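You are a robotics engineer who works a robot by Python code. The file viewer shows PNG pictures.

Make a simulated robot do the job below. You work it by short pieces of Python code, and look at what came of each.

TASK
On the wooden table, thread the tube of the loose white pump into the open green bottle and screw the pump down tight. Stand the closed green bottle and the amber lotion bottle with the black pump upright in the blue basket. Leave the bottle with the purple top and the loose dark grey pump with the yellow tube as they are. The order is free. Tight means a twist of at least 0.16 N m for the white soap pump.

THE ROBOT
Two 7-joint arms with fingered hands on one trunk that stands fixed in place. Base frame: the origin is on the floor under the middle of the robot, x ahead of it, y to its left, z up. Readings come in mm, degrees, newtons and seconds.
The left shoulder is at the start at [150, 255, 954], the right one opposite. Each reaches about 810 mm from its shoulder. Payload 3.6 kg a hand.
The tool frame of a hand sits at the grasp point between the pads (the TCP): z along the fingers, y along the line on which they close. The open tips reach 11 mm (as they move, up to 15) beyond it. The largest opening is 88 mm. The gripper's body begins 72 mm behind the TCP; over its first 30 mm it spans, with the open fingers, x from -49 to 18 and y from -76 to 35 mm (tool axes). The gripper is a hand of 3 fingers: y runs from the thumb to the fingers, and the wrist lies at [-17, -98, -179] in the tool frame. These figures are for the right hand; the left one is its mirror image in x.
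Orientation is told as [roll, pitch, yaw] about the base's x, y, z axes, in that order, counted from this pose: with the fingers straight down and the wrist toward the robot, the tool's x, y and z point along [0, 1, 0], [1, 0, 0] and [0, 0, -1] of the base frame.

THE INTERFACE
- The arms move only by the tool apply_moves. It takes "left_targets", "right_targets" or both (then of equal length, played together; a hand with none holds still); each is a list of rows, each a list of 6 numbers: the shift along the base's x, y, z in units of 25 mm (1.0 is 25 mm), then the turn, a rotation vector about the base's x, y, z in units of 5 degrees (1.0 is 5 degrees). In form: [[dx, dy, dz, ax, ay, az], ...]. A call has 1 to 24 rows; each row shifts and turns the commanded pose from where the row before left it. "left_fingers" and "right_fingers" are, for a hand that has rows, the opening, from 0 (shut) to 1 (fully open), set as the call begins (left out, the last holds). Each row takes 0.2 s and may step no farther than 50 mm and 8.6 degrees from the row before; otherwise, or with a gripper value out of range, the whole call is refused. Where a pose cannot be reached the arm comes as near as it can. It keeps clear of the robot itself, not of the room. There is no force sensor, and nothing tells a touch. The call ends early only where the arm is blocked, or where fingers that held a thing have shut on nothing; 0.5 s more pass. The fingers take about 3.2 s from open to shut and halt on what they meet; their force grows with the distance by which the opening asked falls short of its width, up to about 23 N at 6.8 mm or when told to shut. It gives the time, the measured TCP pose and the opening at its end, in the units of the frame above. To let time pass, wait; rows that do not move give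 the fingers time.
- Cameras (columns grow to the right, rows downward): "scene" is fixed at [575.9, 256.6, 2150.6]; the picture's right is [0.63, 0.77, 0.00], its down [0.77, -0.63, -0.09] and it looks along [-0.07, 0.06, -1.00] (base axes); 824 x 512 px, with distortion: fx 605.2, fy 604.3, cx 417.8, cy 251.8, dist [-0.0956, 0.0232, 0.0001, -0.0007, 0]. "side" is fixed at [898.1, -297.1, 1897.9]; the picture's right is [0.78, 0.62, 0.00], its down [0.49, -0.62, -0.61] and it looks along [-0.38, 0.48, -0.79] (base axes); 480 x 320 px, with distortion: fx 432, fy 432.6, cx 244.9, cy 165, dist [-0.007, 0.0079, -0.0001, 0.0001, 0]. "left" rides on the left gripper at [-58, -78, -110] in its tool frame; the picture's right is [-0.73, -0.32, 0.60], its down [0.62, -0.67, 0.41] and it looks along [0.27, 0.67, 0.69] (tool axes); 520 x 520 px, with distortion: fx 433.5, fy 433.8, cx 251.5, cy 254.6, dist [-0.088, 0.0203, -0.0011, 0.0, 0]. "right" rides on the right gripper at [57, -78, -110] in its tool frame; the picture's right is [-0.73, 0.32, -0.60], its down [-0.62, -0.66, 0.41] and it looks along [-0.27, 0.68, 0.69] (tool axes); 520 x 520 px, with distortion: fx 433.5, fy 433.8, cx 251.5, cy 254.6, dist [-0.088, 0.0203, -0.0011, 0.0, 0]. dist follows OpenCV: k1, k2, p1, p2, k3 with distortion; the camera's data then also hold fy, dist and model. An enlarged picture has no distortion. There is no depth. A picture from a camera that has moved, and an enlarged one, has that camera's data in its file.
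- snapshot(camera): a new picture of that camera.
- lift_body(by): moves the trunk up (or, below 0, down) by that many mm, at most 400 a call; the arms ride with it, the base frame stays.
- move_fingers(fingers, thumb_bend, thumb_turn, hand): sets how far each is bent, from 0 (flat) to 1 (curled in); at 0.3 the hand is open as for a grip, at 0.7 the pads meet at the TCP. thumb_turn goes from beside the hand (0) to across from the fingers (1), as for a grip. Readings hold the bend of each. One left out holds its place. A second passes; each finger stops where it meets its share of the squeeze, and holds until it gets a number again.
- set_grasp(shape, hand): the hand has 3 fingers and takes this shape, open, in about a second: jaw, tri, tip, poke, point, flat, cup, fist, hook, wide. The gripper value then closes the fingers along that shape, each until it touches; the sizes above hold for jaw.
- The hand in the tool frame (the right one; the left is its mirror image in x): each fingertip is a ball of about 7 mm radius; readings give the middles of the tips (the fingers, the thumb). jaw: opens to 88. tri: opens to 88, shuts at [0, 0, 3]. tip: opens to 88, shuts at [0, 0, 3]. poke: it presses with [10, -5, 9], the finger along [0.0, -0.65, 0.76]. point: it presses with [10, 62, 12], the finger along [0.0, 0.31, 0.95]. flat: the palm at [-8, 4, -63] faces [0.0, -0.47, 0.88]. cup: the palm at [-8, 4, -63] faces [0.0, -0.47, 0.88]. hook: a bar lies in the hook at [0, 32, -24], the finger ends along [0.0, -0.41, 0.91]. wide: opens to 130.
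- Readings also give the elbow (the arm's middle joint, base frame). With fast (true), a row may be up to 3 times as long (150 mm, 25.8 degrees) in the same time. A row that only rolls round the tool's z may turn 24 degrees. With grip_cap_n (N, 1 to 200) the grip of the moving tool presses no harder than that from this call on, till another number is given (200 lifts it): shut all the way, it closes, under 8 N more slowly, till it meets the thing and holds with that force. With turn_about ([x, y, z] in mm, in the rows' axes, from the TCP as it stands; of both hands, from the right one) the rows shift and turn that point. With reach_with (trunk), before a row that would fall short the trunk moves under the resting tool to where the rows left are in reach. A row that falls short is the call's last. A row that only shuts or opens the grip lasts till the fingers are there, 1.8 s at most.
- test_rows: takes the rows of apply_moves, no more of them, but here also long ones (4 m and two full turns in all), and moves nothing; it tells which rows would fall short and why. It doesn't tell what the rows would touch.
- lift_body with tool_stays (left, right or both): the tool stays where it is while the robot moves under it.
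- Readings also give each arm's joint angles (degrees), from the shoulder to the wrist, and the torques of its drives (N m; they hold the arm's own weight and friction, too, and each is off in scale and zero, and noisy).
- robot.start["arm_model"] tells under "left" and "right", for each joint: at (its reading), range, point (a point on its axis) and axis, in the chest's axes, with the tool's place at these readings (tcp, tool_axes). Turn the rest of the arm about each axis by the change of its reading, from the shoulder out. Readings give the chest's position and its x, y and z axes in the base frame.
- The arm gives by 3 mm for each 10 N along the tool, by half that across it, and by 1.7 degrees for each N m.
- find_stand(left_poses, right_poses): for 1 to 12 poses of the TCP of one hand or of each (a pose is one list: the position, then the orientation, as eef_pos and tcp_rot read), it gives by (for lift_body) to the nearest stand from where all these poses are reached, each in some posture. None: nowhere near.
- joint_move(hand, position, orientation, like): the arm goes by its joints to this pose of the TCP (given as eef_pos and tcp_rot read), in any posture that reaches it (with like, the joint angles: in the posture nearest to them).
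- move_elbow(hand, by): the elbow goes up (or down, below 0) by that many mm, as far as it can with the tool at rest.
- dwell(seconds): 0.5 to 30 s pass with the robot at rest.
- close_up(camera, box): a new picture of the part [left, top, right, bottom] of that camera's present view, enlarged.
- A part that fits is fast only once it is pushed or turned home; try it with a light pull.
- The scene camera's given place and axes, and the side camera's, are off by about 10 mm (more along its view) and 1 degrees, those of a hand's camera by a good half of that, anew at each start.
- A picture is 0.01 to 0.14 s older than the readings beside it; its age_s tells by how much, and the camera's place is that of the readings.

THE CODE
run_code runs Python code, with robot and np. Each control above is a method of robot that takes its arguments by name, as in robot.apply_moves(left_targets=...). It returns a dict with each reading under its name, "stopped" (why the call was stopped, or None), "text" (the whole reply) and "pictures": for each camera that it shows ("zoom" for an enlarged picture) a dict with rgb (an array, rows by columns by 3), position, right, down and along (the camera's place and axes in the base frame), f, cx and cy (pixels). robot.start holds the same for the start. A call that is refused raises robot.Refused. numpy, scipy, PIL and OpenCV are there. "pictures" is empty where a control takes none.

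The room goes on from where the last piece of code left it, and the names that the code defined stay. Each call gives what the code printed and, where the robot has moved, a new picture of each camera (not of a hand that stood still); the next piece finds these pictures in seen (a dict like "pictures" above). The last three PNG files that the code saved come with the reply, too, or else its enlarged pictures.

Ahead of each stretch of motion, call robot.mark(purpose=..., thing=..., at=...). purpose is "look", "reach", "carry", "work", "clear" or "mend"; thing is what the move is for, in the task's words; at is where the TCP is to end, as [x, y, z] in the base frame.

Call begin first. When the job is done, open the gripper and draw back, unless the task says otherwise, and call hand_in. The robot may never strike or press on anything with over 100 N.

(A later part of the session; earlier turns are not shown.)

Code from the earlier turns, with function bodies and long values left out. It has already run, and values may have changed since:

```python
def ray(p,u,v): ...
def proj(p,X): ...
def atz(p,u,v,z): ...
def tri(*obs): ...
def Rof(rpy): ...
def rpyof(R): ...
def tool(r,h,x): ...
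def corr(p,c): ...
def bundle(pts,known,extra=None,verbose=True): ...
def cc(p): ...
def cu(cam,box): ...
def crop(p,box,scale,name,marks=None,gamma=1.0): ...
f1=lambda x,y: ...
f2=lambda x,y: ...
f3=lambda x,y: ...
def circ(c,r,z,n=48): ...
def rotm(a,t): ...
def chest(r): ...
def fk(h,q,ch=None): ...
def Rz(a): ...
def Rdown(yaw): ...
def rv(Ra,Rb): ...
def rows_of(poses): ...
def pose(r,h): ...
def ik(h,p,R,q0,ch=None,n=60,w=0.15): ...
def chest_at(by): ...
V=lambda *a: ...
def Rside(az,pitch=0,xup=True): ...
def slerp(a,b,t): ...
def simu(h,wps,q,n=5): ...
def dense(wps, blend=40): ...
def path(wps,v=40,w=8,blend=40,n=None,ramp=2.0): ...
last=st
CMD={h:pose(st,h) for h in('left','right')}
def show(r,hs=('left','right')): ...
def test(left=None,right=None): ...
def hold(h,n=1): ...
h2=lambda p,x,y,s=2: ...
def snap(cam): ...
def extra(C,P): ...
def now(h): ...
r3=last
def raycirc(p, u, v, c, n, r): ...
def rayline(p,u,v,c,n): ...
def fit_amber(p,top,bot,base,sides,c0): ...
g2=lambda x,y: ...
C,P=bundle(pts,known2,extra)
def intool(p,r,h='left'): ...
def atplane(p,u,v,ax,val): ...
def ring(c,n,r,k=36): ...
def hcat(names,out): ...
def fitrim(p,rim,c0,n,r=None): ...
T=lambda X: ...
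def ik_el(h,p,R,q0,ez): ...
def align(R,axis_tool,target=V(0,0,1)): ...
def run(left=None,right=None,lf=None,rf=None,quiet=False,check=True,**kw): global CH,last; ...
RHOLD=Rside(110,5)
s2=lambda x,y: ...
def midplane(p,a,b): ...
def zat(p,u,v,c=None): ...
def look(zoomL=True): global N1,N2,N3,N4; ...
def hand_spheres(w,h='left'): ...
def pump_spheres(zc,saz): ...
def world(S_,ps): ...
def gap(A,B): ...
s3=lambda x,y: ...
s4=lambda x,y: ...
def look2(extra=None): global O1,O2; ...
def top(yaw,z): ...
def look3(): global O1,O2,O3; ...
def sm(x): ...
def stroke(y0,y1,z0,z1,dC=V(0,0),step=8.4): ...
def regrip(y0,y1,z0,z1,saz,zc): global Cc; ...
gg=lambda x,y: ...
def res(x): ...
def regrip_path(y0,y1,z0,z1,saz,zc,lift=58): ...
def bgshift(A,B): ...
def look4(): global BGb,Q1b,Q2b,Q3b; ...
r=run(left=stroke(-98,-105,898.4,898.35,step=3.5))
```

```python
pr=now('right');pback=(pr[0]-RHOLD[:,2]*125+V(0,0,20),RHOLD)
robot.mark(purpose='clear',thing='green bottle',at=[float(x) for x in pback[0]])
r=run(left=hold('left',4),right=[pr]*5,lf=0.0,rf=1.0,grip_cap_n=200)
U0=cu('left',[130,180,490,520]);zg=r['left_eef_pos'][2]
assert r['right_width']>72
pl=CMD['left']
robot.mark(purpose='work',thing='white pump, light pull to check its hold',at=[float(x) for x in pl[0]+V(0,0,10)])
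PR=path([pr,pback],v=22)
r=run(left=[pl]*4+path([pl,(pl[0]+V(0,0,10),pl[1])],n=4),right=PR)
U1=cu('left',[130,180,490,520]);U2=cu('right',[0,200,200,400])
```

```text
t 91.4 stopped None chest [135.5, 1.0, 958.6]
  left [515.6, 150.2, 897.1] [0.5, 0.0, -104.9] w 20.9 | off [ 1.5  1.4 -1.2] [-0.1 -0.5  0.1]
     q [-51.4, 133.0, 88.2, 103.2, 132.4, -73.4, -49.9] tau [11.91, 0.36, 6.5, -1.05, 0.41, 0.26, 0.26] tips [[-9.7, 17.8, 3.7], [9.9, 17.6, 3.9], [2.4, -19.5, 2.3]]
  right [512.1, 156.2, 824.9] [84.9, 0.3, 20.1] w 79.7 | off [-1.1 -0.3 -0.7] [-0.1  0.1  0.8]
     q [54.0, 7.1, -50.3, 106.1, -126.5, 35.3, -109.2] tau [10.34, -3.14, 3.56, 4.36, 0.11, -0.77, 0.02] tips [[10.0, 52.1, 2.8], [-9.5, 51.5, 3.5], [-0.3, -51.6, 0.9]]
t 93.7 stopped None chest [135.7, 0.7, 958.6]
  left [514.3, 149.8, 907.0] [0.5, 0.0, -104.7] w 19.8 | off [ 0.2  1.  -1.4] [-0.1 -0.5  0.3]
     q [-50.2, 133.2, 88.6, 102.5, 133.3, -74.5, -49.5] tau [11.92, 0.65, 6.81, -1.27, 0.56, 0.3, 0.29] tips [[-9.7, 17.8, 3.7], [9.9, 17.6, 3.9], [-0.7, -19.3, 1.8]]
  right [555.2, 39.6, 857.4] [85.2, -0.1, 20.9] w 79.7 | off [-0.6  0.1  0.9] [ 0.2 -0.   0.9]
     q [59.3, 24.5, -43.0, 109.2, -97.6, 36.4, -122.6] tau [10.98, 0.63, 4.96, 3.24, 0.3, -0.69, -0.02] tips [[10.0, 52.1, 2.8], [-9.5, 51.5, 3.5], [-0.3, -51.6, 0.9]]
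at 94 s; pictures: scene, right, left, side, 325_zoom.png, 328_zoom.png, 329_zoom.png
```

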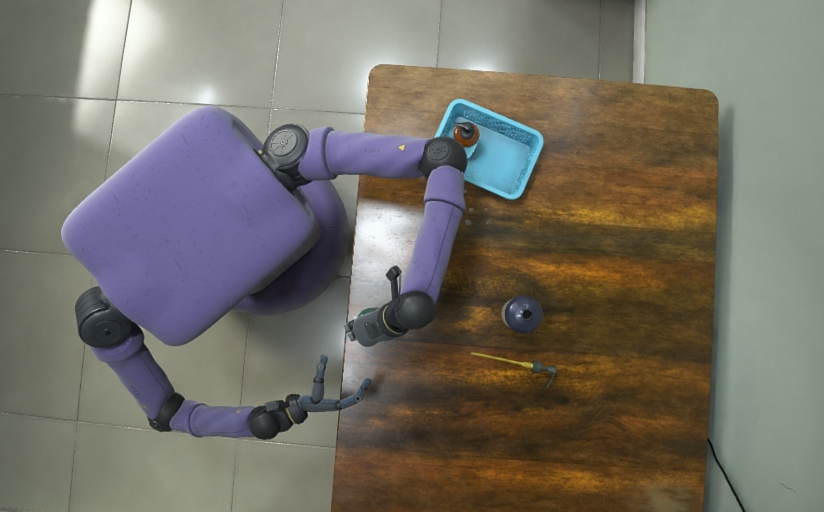

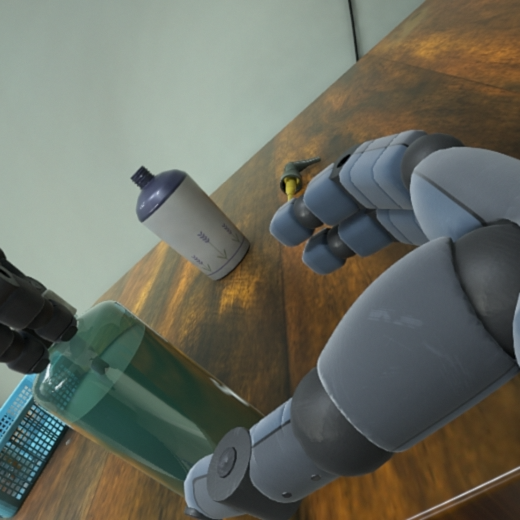

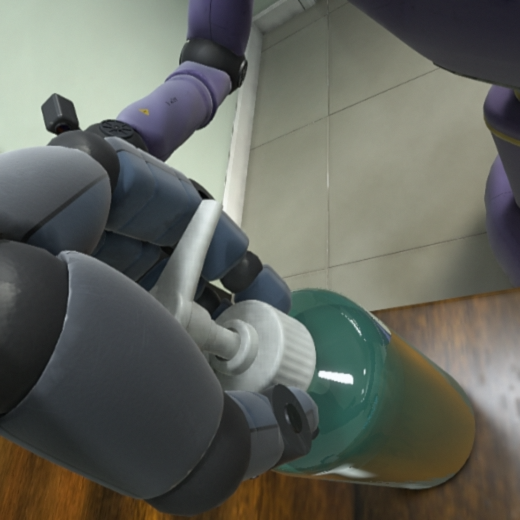

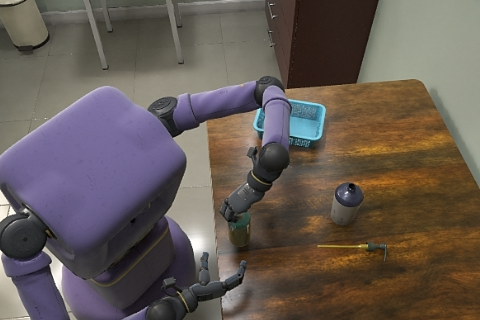

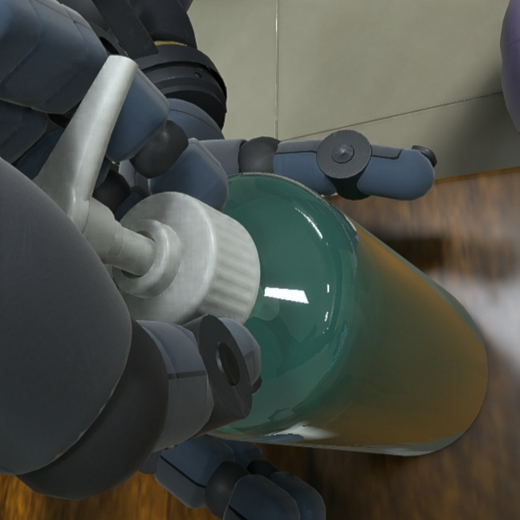

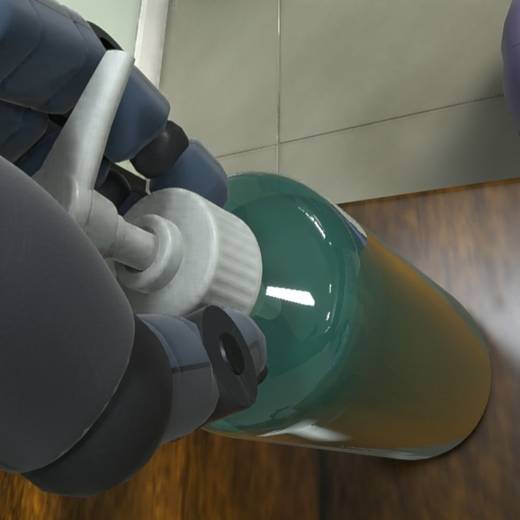

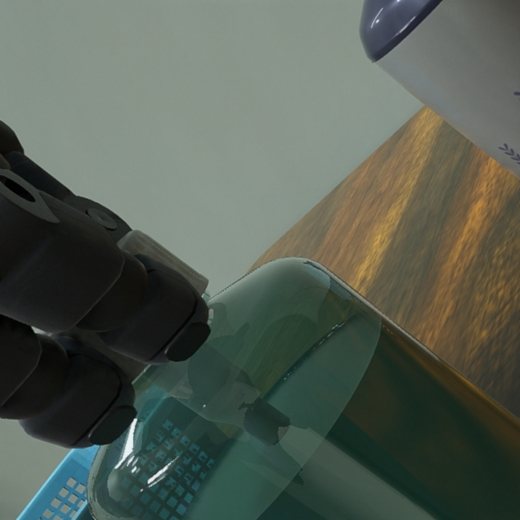

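```python
print('elbow now',last['left_elbow'],'elbow at first placing',r3['left_elbow'],r3['left_joint angles'])
AMB=np.array([[338,568,925,10],[313,550,926,5],[325,559,927,6],[338,568,890,17],[338,568,855,29]],float)
def segd(a,b,X): 
    t=np.clip((X-a)@(b-a)/((b-a)@(b-a)),0,1);return np.linalg.norm(X-a-np.outer(t,b-a),axis=1)
def follow(PL,q,w):
    out=[]
    for a in PL:
        q,e,pt=ik('left',*a,q,n=15,w=w)
        d=min((segd(pt[1],pt[3],AMB[:,:3])-AMB[:,3]).min(),(segd(pt[3],pt[5],AMB[:,:3])-AMB[:,3]).min())-55
        out.append((round(d),pt[3],q))
    return out
pa=(V(485.7,262.2,892),Rdown(-55))
P1=path([pa,(pa[0]+V(-2,10,108),pa[1]),(V(340,567,1000),Rdown(-45)),(V(340,567,915),Rdown(-45))],v=32,blend=[70,40])
for w in (0,.01,.03): o=follow(P1,[-3.8,110.4,39.6,125.5,119.7,-53.8,-10.5],w);print(w,o[-1])
p=now('left')
for yaw,ymid,zz in ((-55,-100,1005),(-55,-70,1005),(-35,-60,1005),(-55,-70,1040),(-80,-100,1005)):
    PL=path([p,(V(p[0][0]-8,p[0][1]+40,zz),Rdown(ymid)),(V(420,605,zz),Rdown(yaw)),(V(420,605,915),Rdown(yaw))],v=32,blend=[70,35])
    for w in (0,.02):
        o=follow(PL,last['left_joint angles'],w);i=int(np.argmin([a[0] for a in o]));print(yaw,ymid,zz,w,len(PL),'min',o[i][0],o[i][1],PL[i][0],'end',o[-1][1],o[-1][2])
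E9=cu('scene',[380,90,540,230]);E10=cu('side',[220,55,330,150])
```

```text
elbow now [372.7, 463.8, 1032.5] elbow at first placing [68.2, 555.0, 915.7] [-40.8, 68.2, 101.1, 99.2, 116.9, -106.1, -45.1]
0 (87, array([ 99.7, 556.4, 889.1]), array([ -19.3,   69.5,   87.5,   97.8,  111.3, -113.5,  -42. ]))
0.01 (88, array([ 98. , 556.4, 890.6]), array([ -20.6,   69.5,   88.3,   97.8,  111.7, -113.1,  -42.2]))
0.03 (90, array([ 95.1, 556.4, 893.2]), array([ -22.8,   69.5,   89.7,   97.8,  112.2, -112.3,  -42.6]))
-55 -100 1005 0 22 min 55 [ 256.5  539.9 1025.6] [ 474.1  344.8 1005. ] end [157.5 567.2 955.6] [ -32.8   85.9   85.    73.7  115.5 -107.2  -62.8]
-55 -100 1005 0.02 22 min 64 [160.3 567.1 951.3] [420. 605. 915.] end [160.3 567.1 951.3] [ -18.1   85.7   71.9   73.7  114.1 -108.3  -62.3]
-55 -70 1005 0 23 min 64 [ 244.3  543.3 1029. ] [ 479.1  320.5 1005. ] end [158.  567.2 954.8] [ -30.1   85.9   82.6   73.7  115.2 -107.4  -62.7]
-55 -70 1005 0.02 23 min 63 [160.7 567.1 950.7] [420. 605. 915.] end [160.7 567.1 950.7] [ -16.4   85.6   70.4   73.7  114.  -108.4  -62.2]
-35 -60 1005 0 24 min 70 [ 233.3  546.6 1028.9] [ 479.7  318.  1005. ] end [135.1 566.2 932.4] [ -25.    80.    82.3   83.7  106.8 -100.5  -42.8]
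-35 -60 1005 0.02 24 min 65 [142.  565.8 923.9] [420. 605. 915.] end [142.  565.8 923.9] [ -12.6   79.5   72.8   83.7  104.4 -102.8  -42.1]
-55 -70 1040 0 24 min 63 [160.7 567.1 950.7] [420. 605. 915.] end [160.7 567.1 950.7] [ -16.2   85.6   70.2   73.7  114.  -108.5  -62.2]
-55 -70 1040 0.02 24 min 61 [163.  567.  947.5] [420. 605. 915.] end [163.  567.  947.5] [  -6.7   85.3   61.9   73.7  113.  -109.3  -61.8]
-80 -100 1005 0 22 min 52 [ 255.9  541.  1022.3] [ 467.7  375.3 1005. ] end [186.7 562.2 996.5] [   5.4   96.3   34.1   62.7  126.4 -115.   -89.4]
-80 -100 1005 0.02 22 min 64 [ 262.5  534.1 1038.3] [ 474.1  344.8 1005. ] end [ 185.2  561.7 1001. ] [  10.    97.2   27.7   62.7  127.9 -114.1  -90.2]
at 96 s; pictures: 331_zoom.png, 332_zoom.png
```

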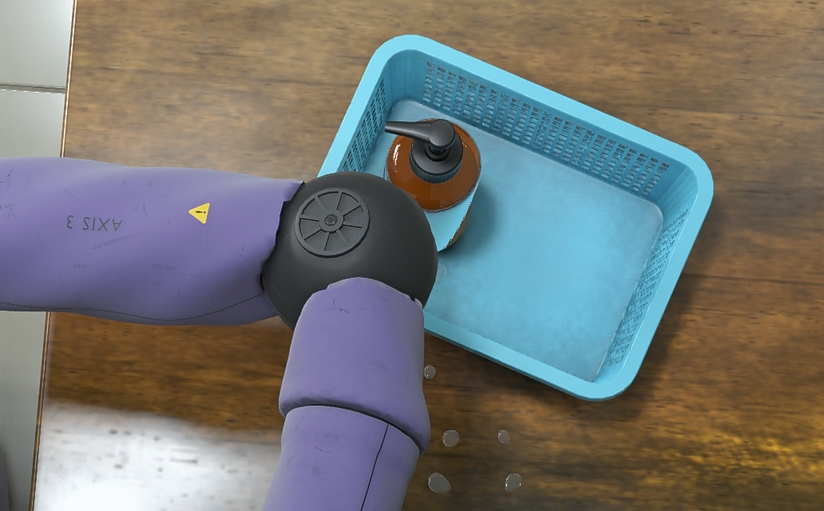

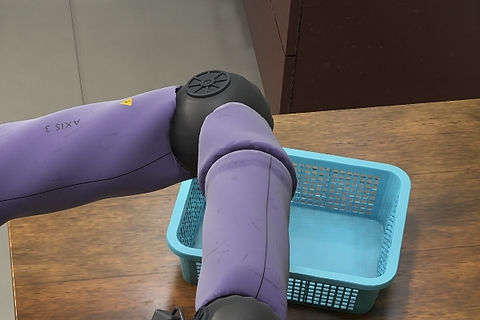

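```python
p=now('left')
PL=path([p,(V(p[0][0]-6,p[0][1]+40,1005),Rdown(-82)),(V(420,605,1005),Rdown(-55)),(V(420,605,918),Rdown(-55))],v=32,blend=[70,35],n=24)
robot.mark(purpose='carry',thing='closed green bottle',at=[420,605,901])
r=run(left=PL);print(r['left_elbow'])
U3=cu('left',[130,180,490,520]);U4=cu('side',[240,65,340,155]);U5=cu('scene',[410,70,570,210])
```

```text
t 101.5 stopped None chest [134.8, 0.7, 958.2]
  left [419.2, 607.2, 916.9] [-0.2, 0.1, -55.1] w 19.5 | off [-0.8  2.2 -1.1] [-0.   0.2 -0.1]
     q [-7.0, 85.3, 63.1, 73.8, 112.9, -110.1, -61.6] tau [4.12, 12.78, 5.51, 1.7, 0.68, 0.21, 0.26] tips [[-9.7, 17.8, 3.7], [9.9, 17.6, 3.9], [-0.3, -18.6, 2.0]]
[162.7, 566.4, 948.6]
at 102 s; pictures: scene, left, side, 335_zoom.png, 336_zoom.png, 337_zoom.png
```

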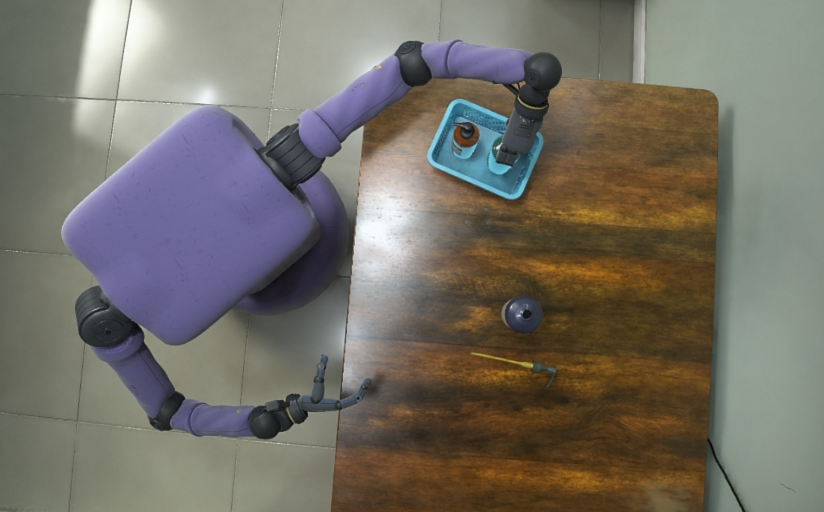

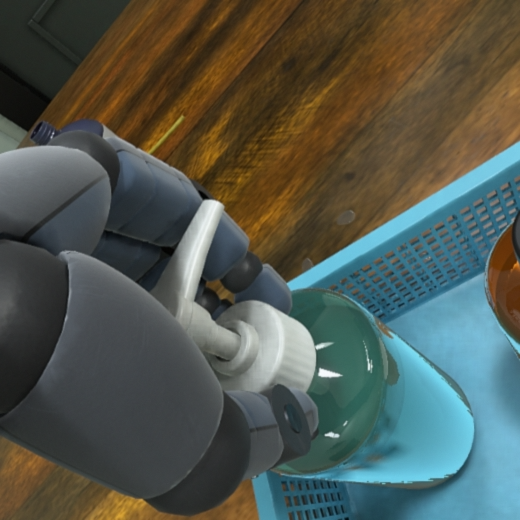

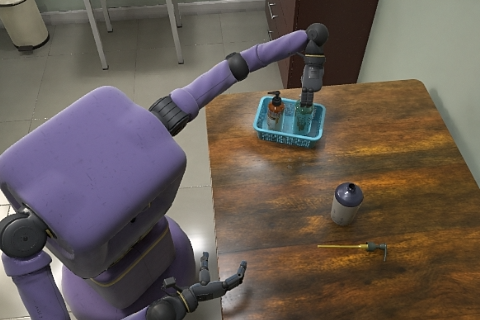

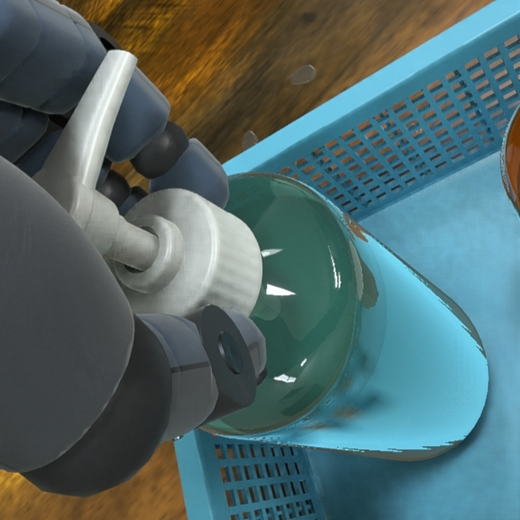

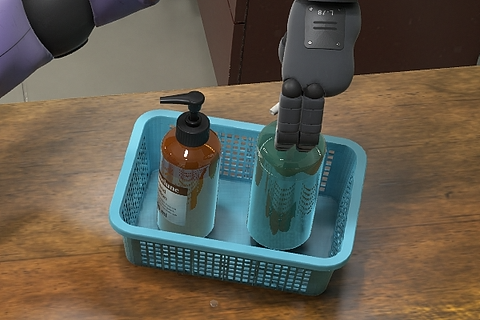

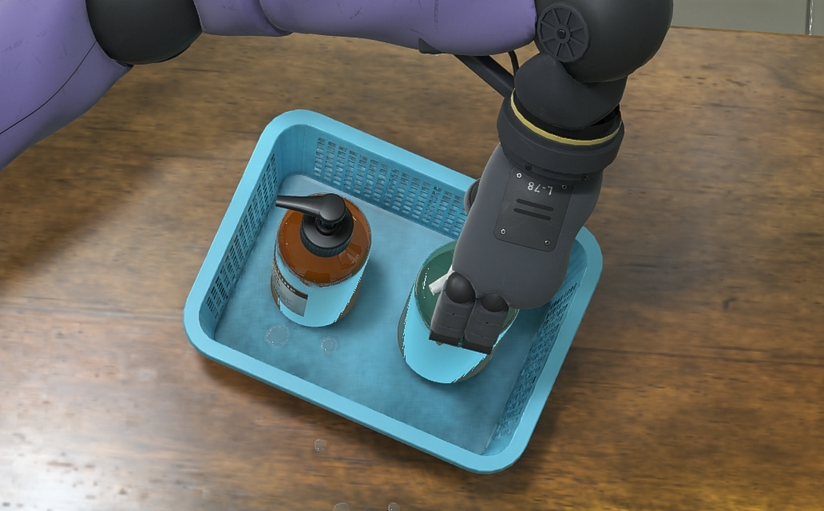

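```python
p=now('left')
r=run(left=path([p,(p[0]+V(0,0,-16.5),p[1])],v=7))
U6=cu('left',[130,180,490,520])
p=now('left')
W=[p,(p[0]+V(0,0,70),p[1]),(p[0]+V(0,-40,125),p[1])]
test(left=path(W,v=25))
```

```text
t 105.2 stopped None chest [134.8, 0.7, 958.2]
  left [419.2, 605.9, 900.2] [-0.2, 0.1, -55.1] w 19.5 | off [ 0.  -1.3 -0.2] [0. 0. 0.]
     q [-7.4, 83.5, 62.2, 75.6, 112.2, -108.9, -62.0] tau [4.27, 12.32, 5.72, 2.1, 0.58, 0.19, 0.29] tips [[-9.7, 17.8, 3.7], [9.9, 17.6, 3.9], [-0.3, -18.6, 2.0]]
every row is in reach
left fingertips at the last pose, as now bent (base frame): [[422.0, 545.0, 1022.0], [438.0, 557.0, 1022.0], [409.0, 581.0, 1024.0]]
at 105 s; pictures: scene, left, side, 341_zoom.png
```

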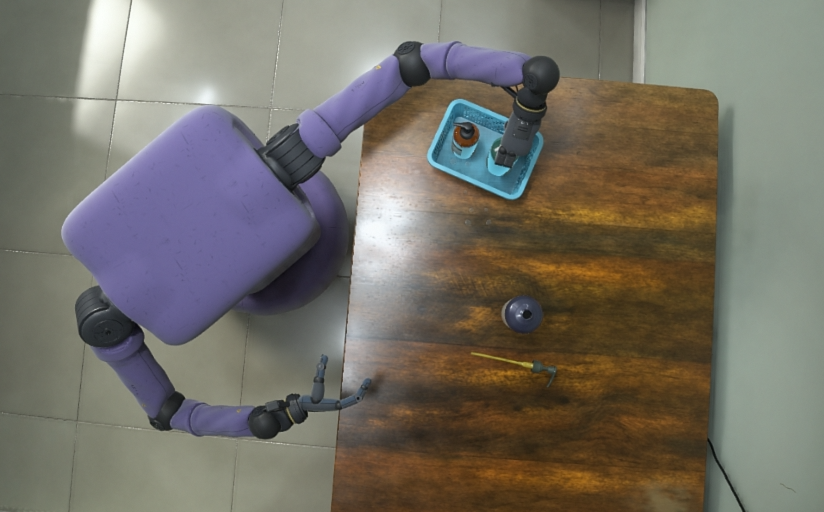

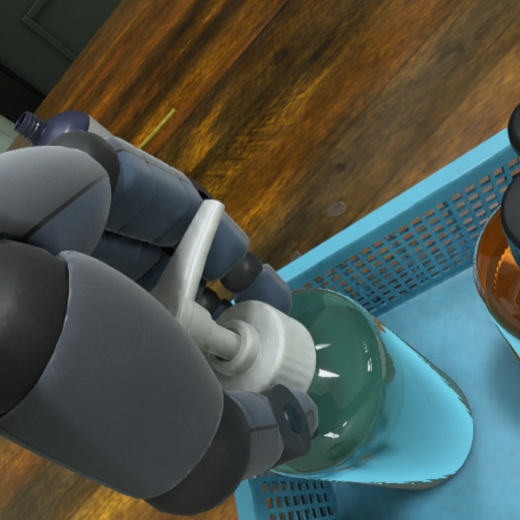

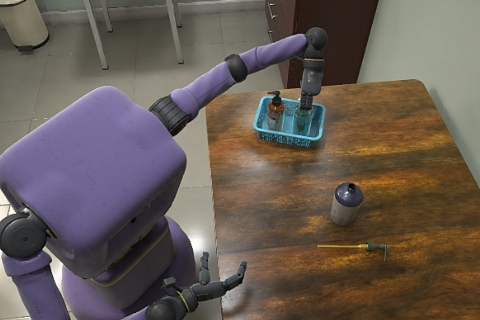

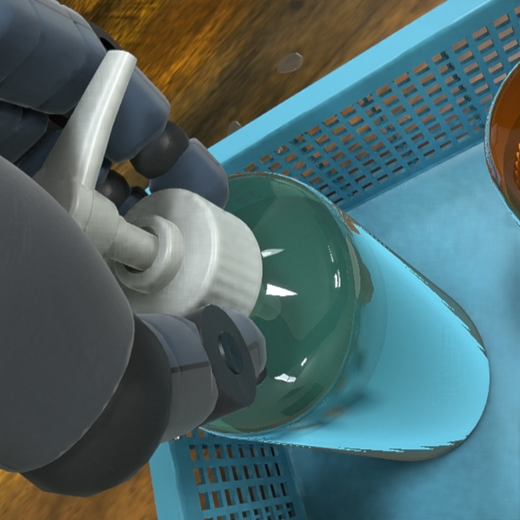

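```python
p=now('left')
W=[p,(p[0]+V(0,0,85),p[1]),(p[0]+V(0,-60,150),p[1])]
robot.mark(purpose='clear',thing='closed green bottle',at=[float(x) for x in W[-1][0]])
r=run(left=[p]*8+path(W,v=26,blend=25),lf=1.0)
X1=cu('side',[245,75,335,150]);X2=cu('scene',[420,85,560,210]);X3=cu('scene',[450,280,580,400])
print('purple mouth',proj(cc(X3),P['pmouth']),'yellow tip',proj(cc(X3),P['ytip']),'grey spout',proj(cc(X3),P['yspout']))
```

```text
t 110.5 stopped None chest [134.7, 0.4, 958.2]
  left [420.4, 546.7, 1052.4] [-0.2, 0.1, -55.1] w 83.1 | off [1.2 0.8 2.2] [0. 0. 0.]
     q [1.0, 100.2, 65.4, 70.9, 122.5, -116.0, -45.7] tau [4.64, 11.31, 3.96, 0.63, 0.28, 0.12, 0.29] tips [[-10.5, 51.6, 4.0], [9.9, 50.6, 4.6], [-0.2, -51.9, 0.7]]
purple mouth [458.4 145.9] yellow tip [224.3 308.1] grey spout [549.5 453.3]
at 111 s; pictures: scene, left, side, 346_zoom.png, 347_zoom.png, 348_zoom.png
```

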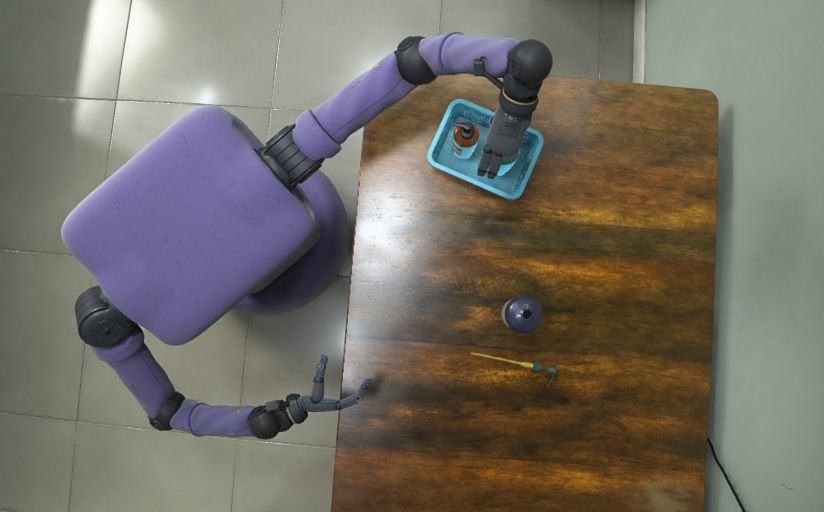

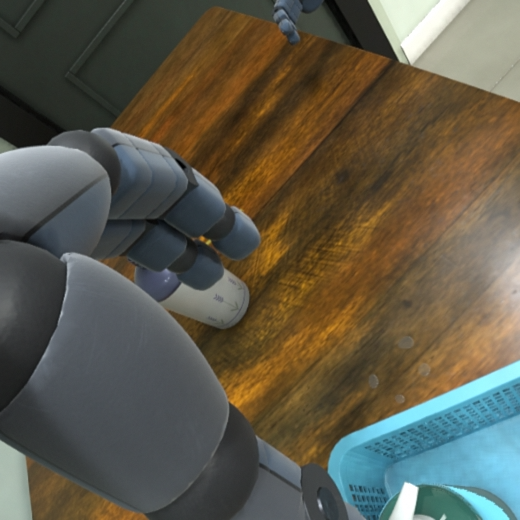

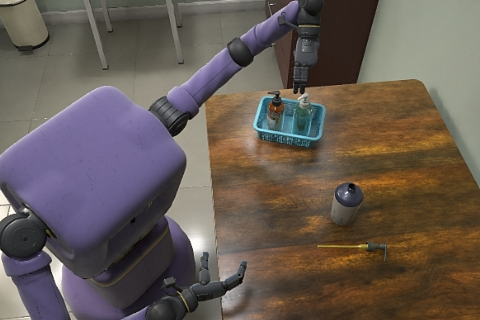

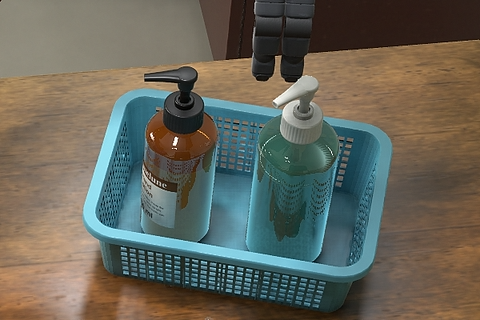

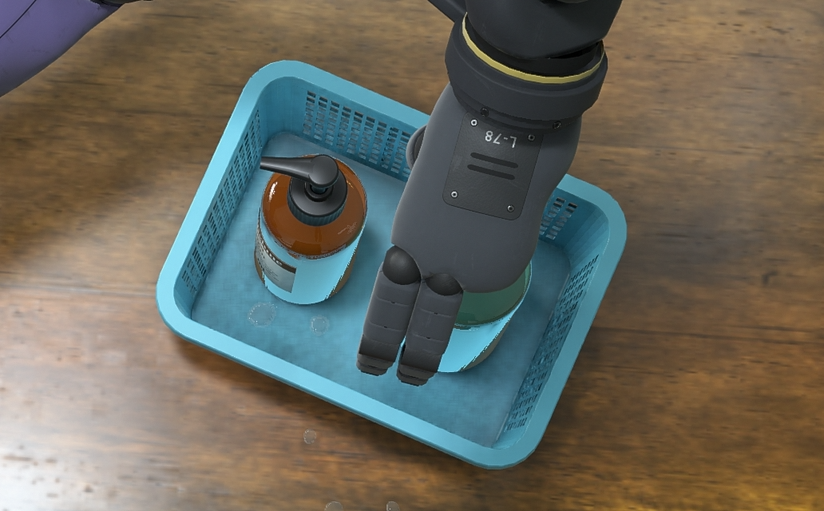

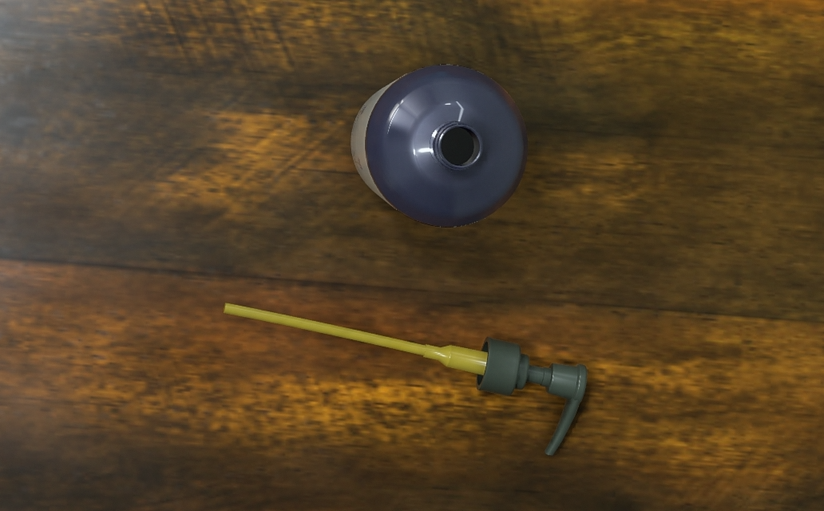

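Request:
hand_in()

```text
Handed in.
```

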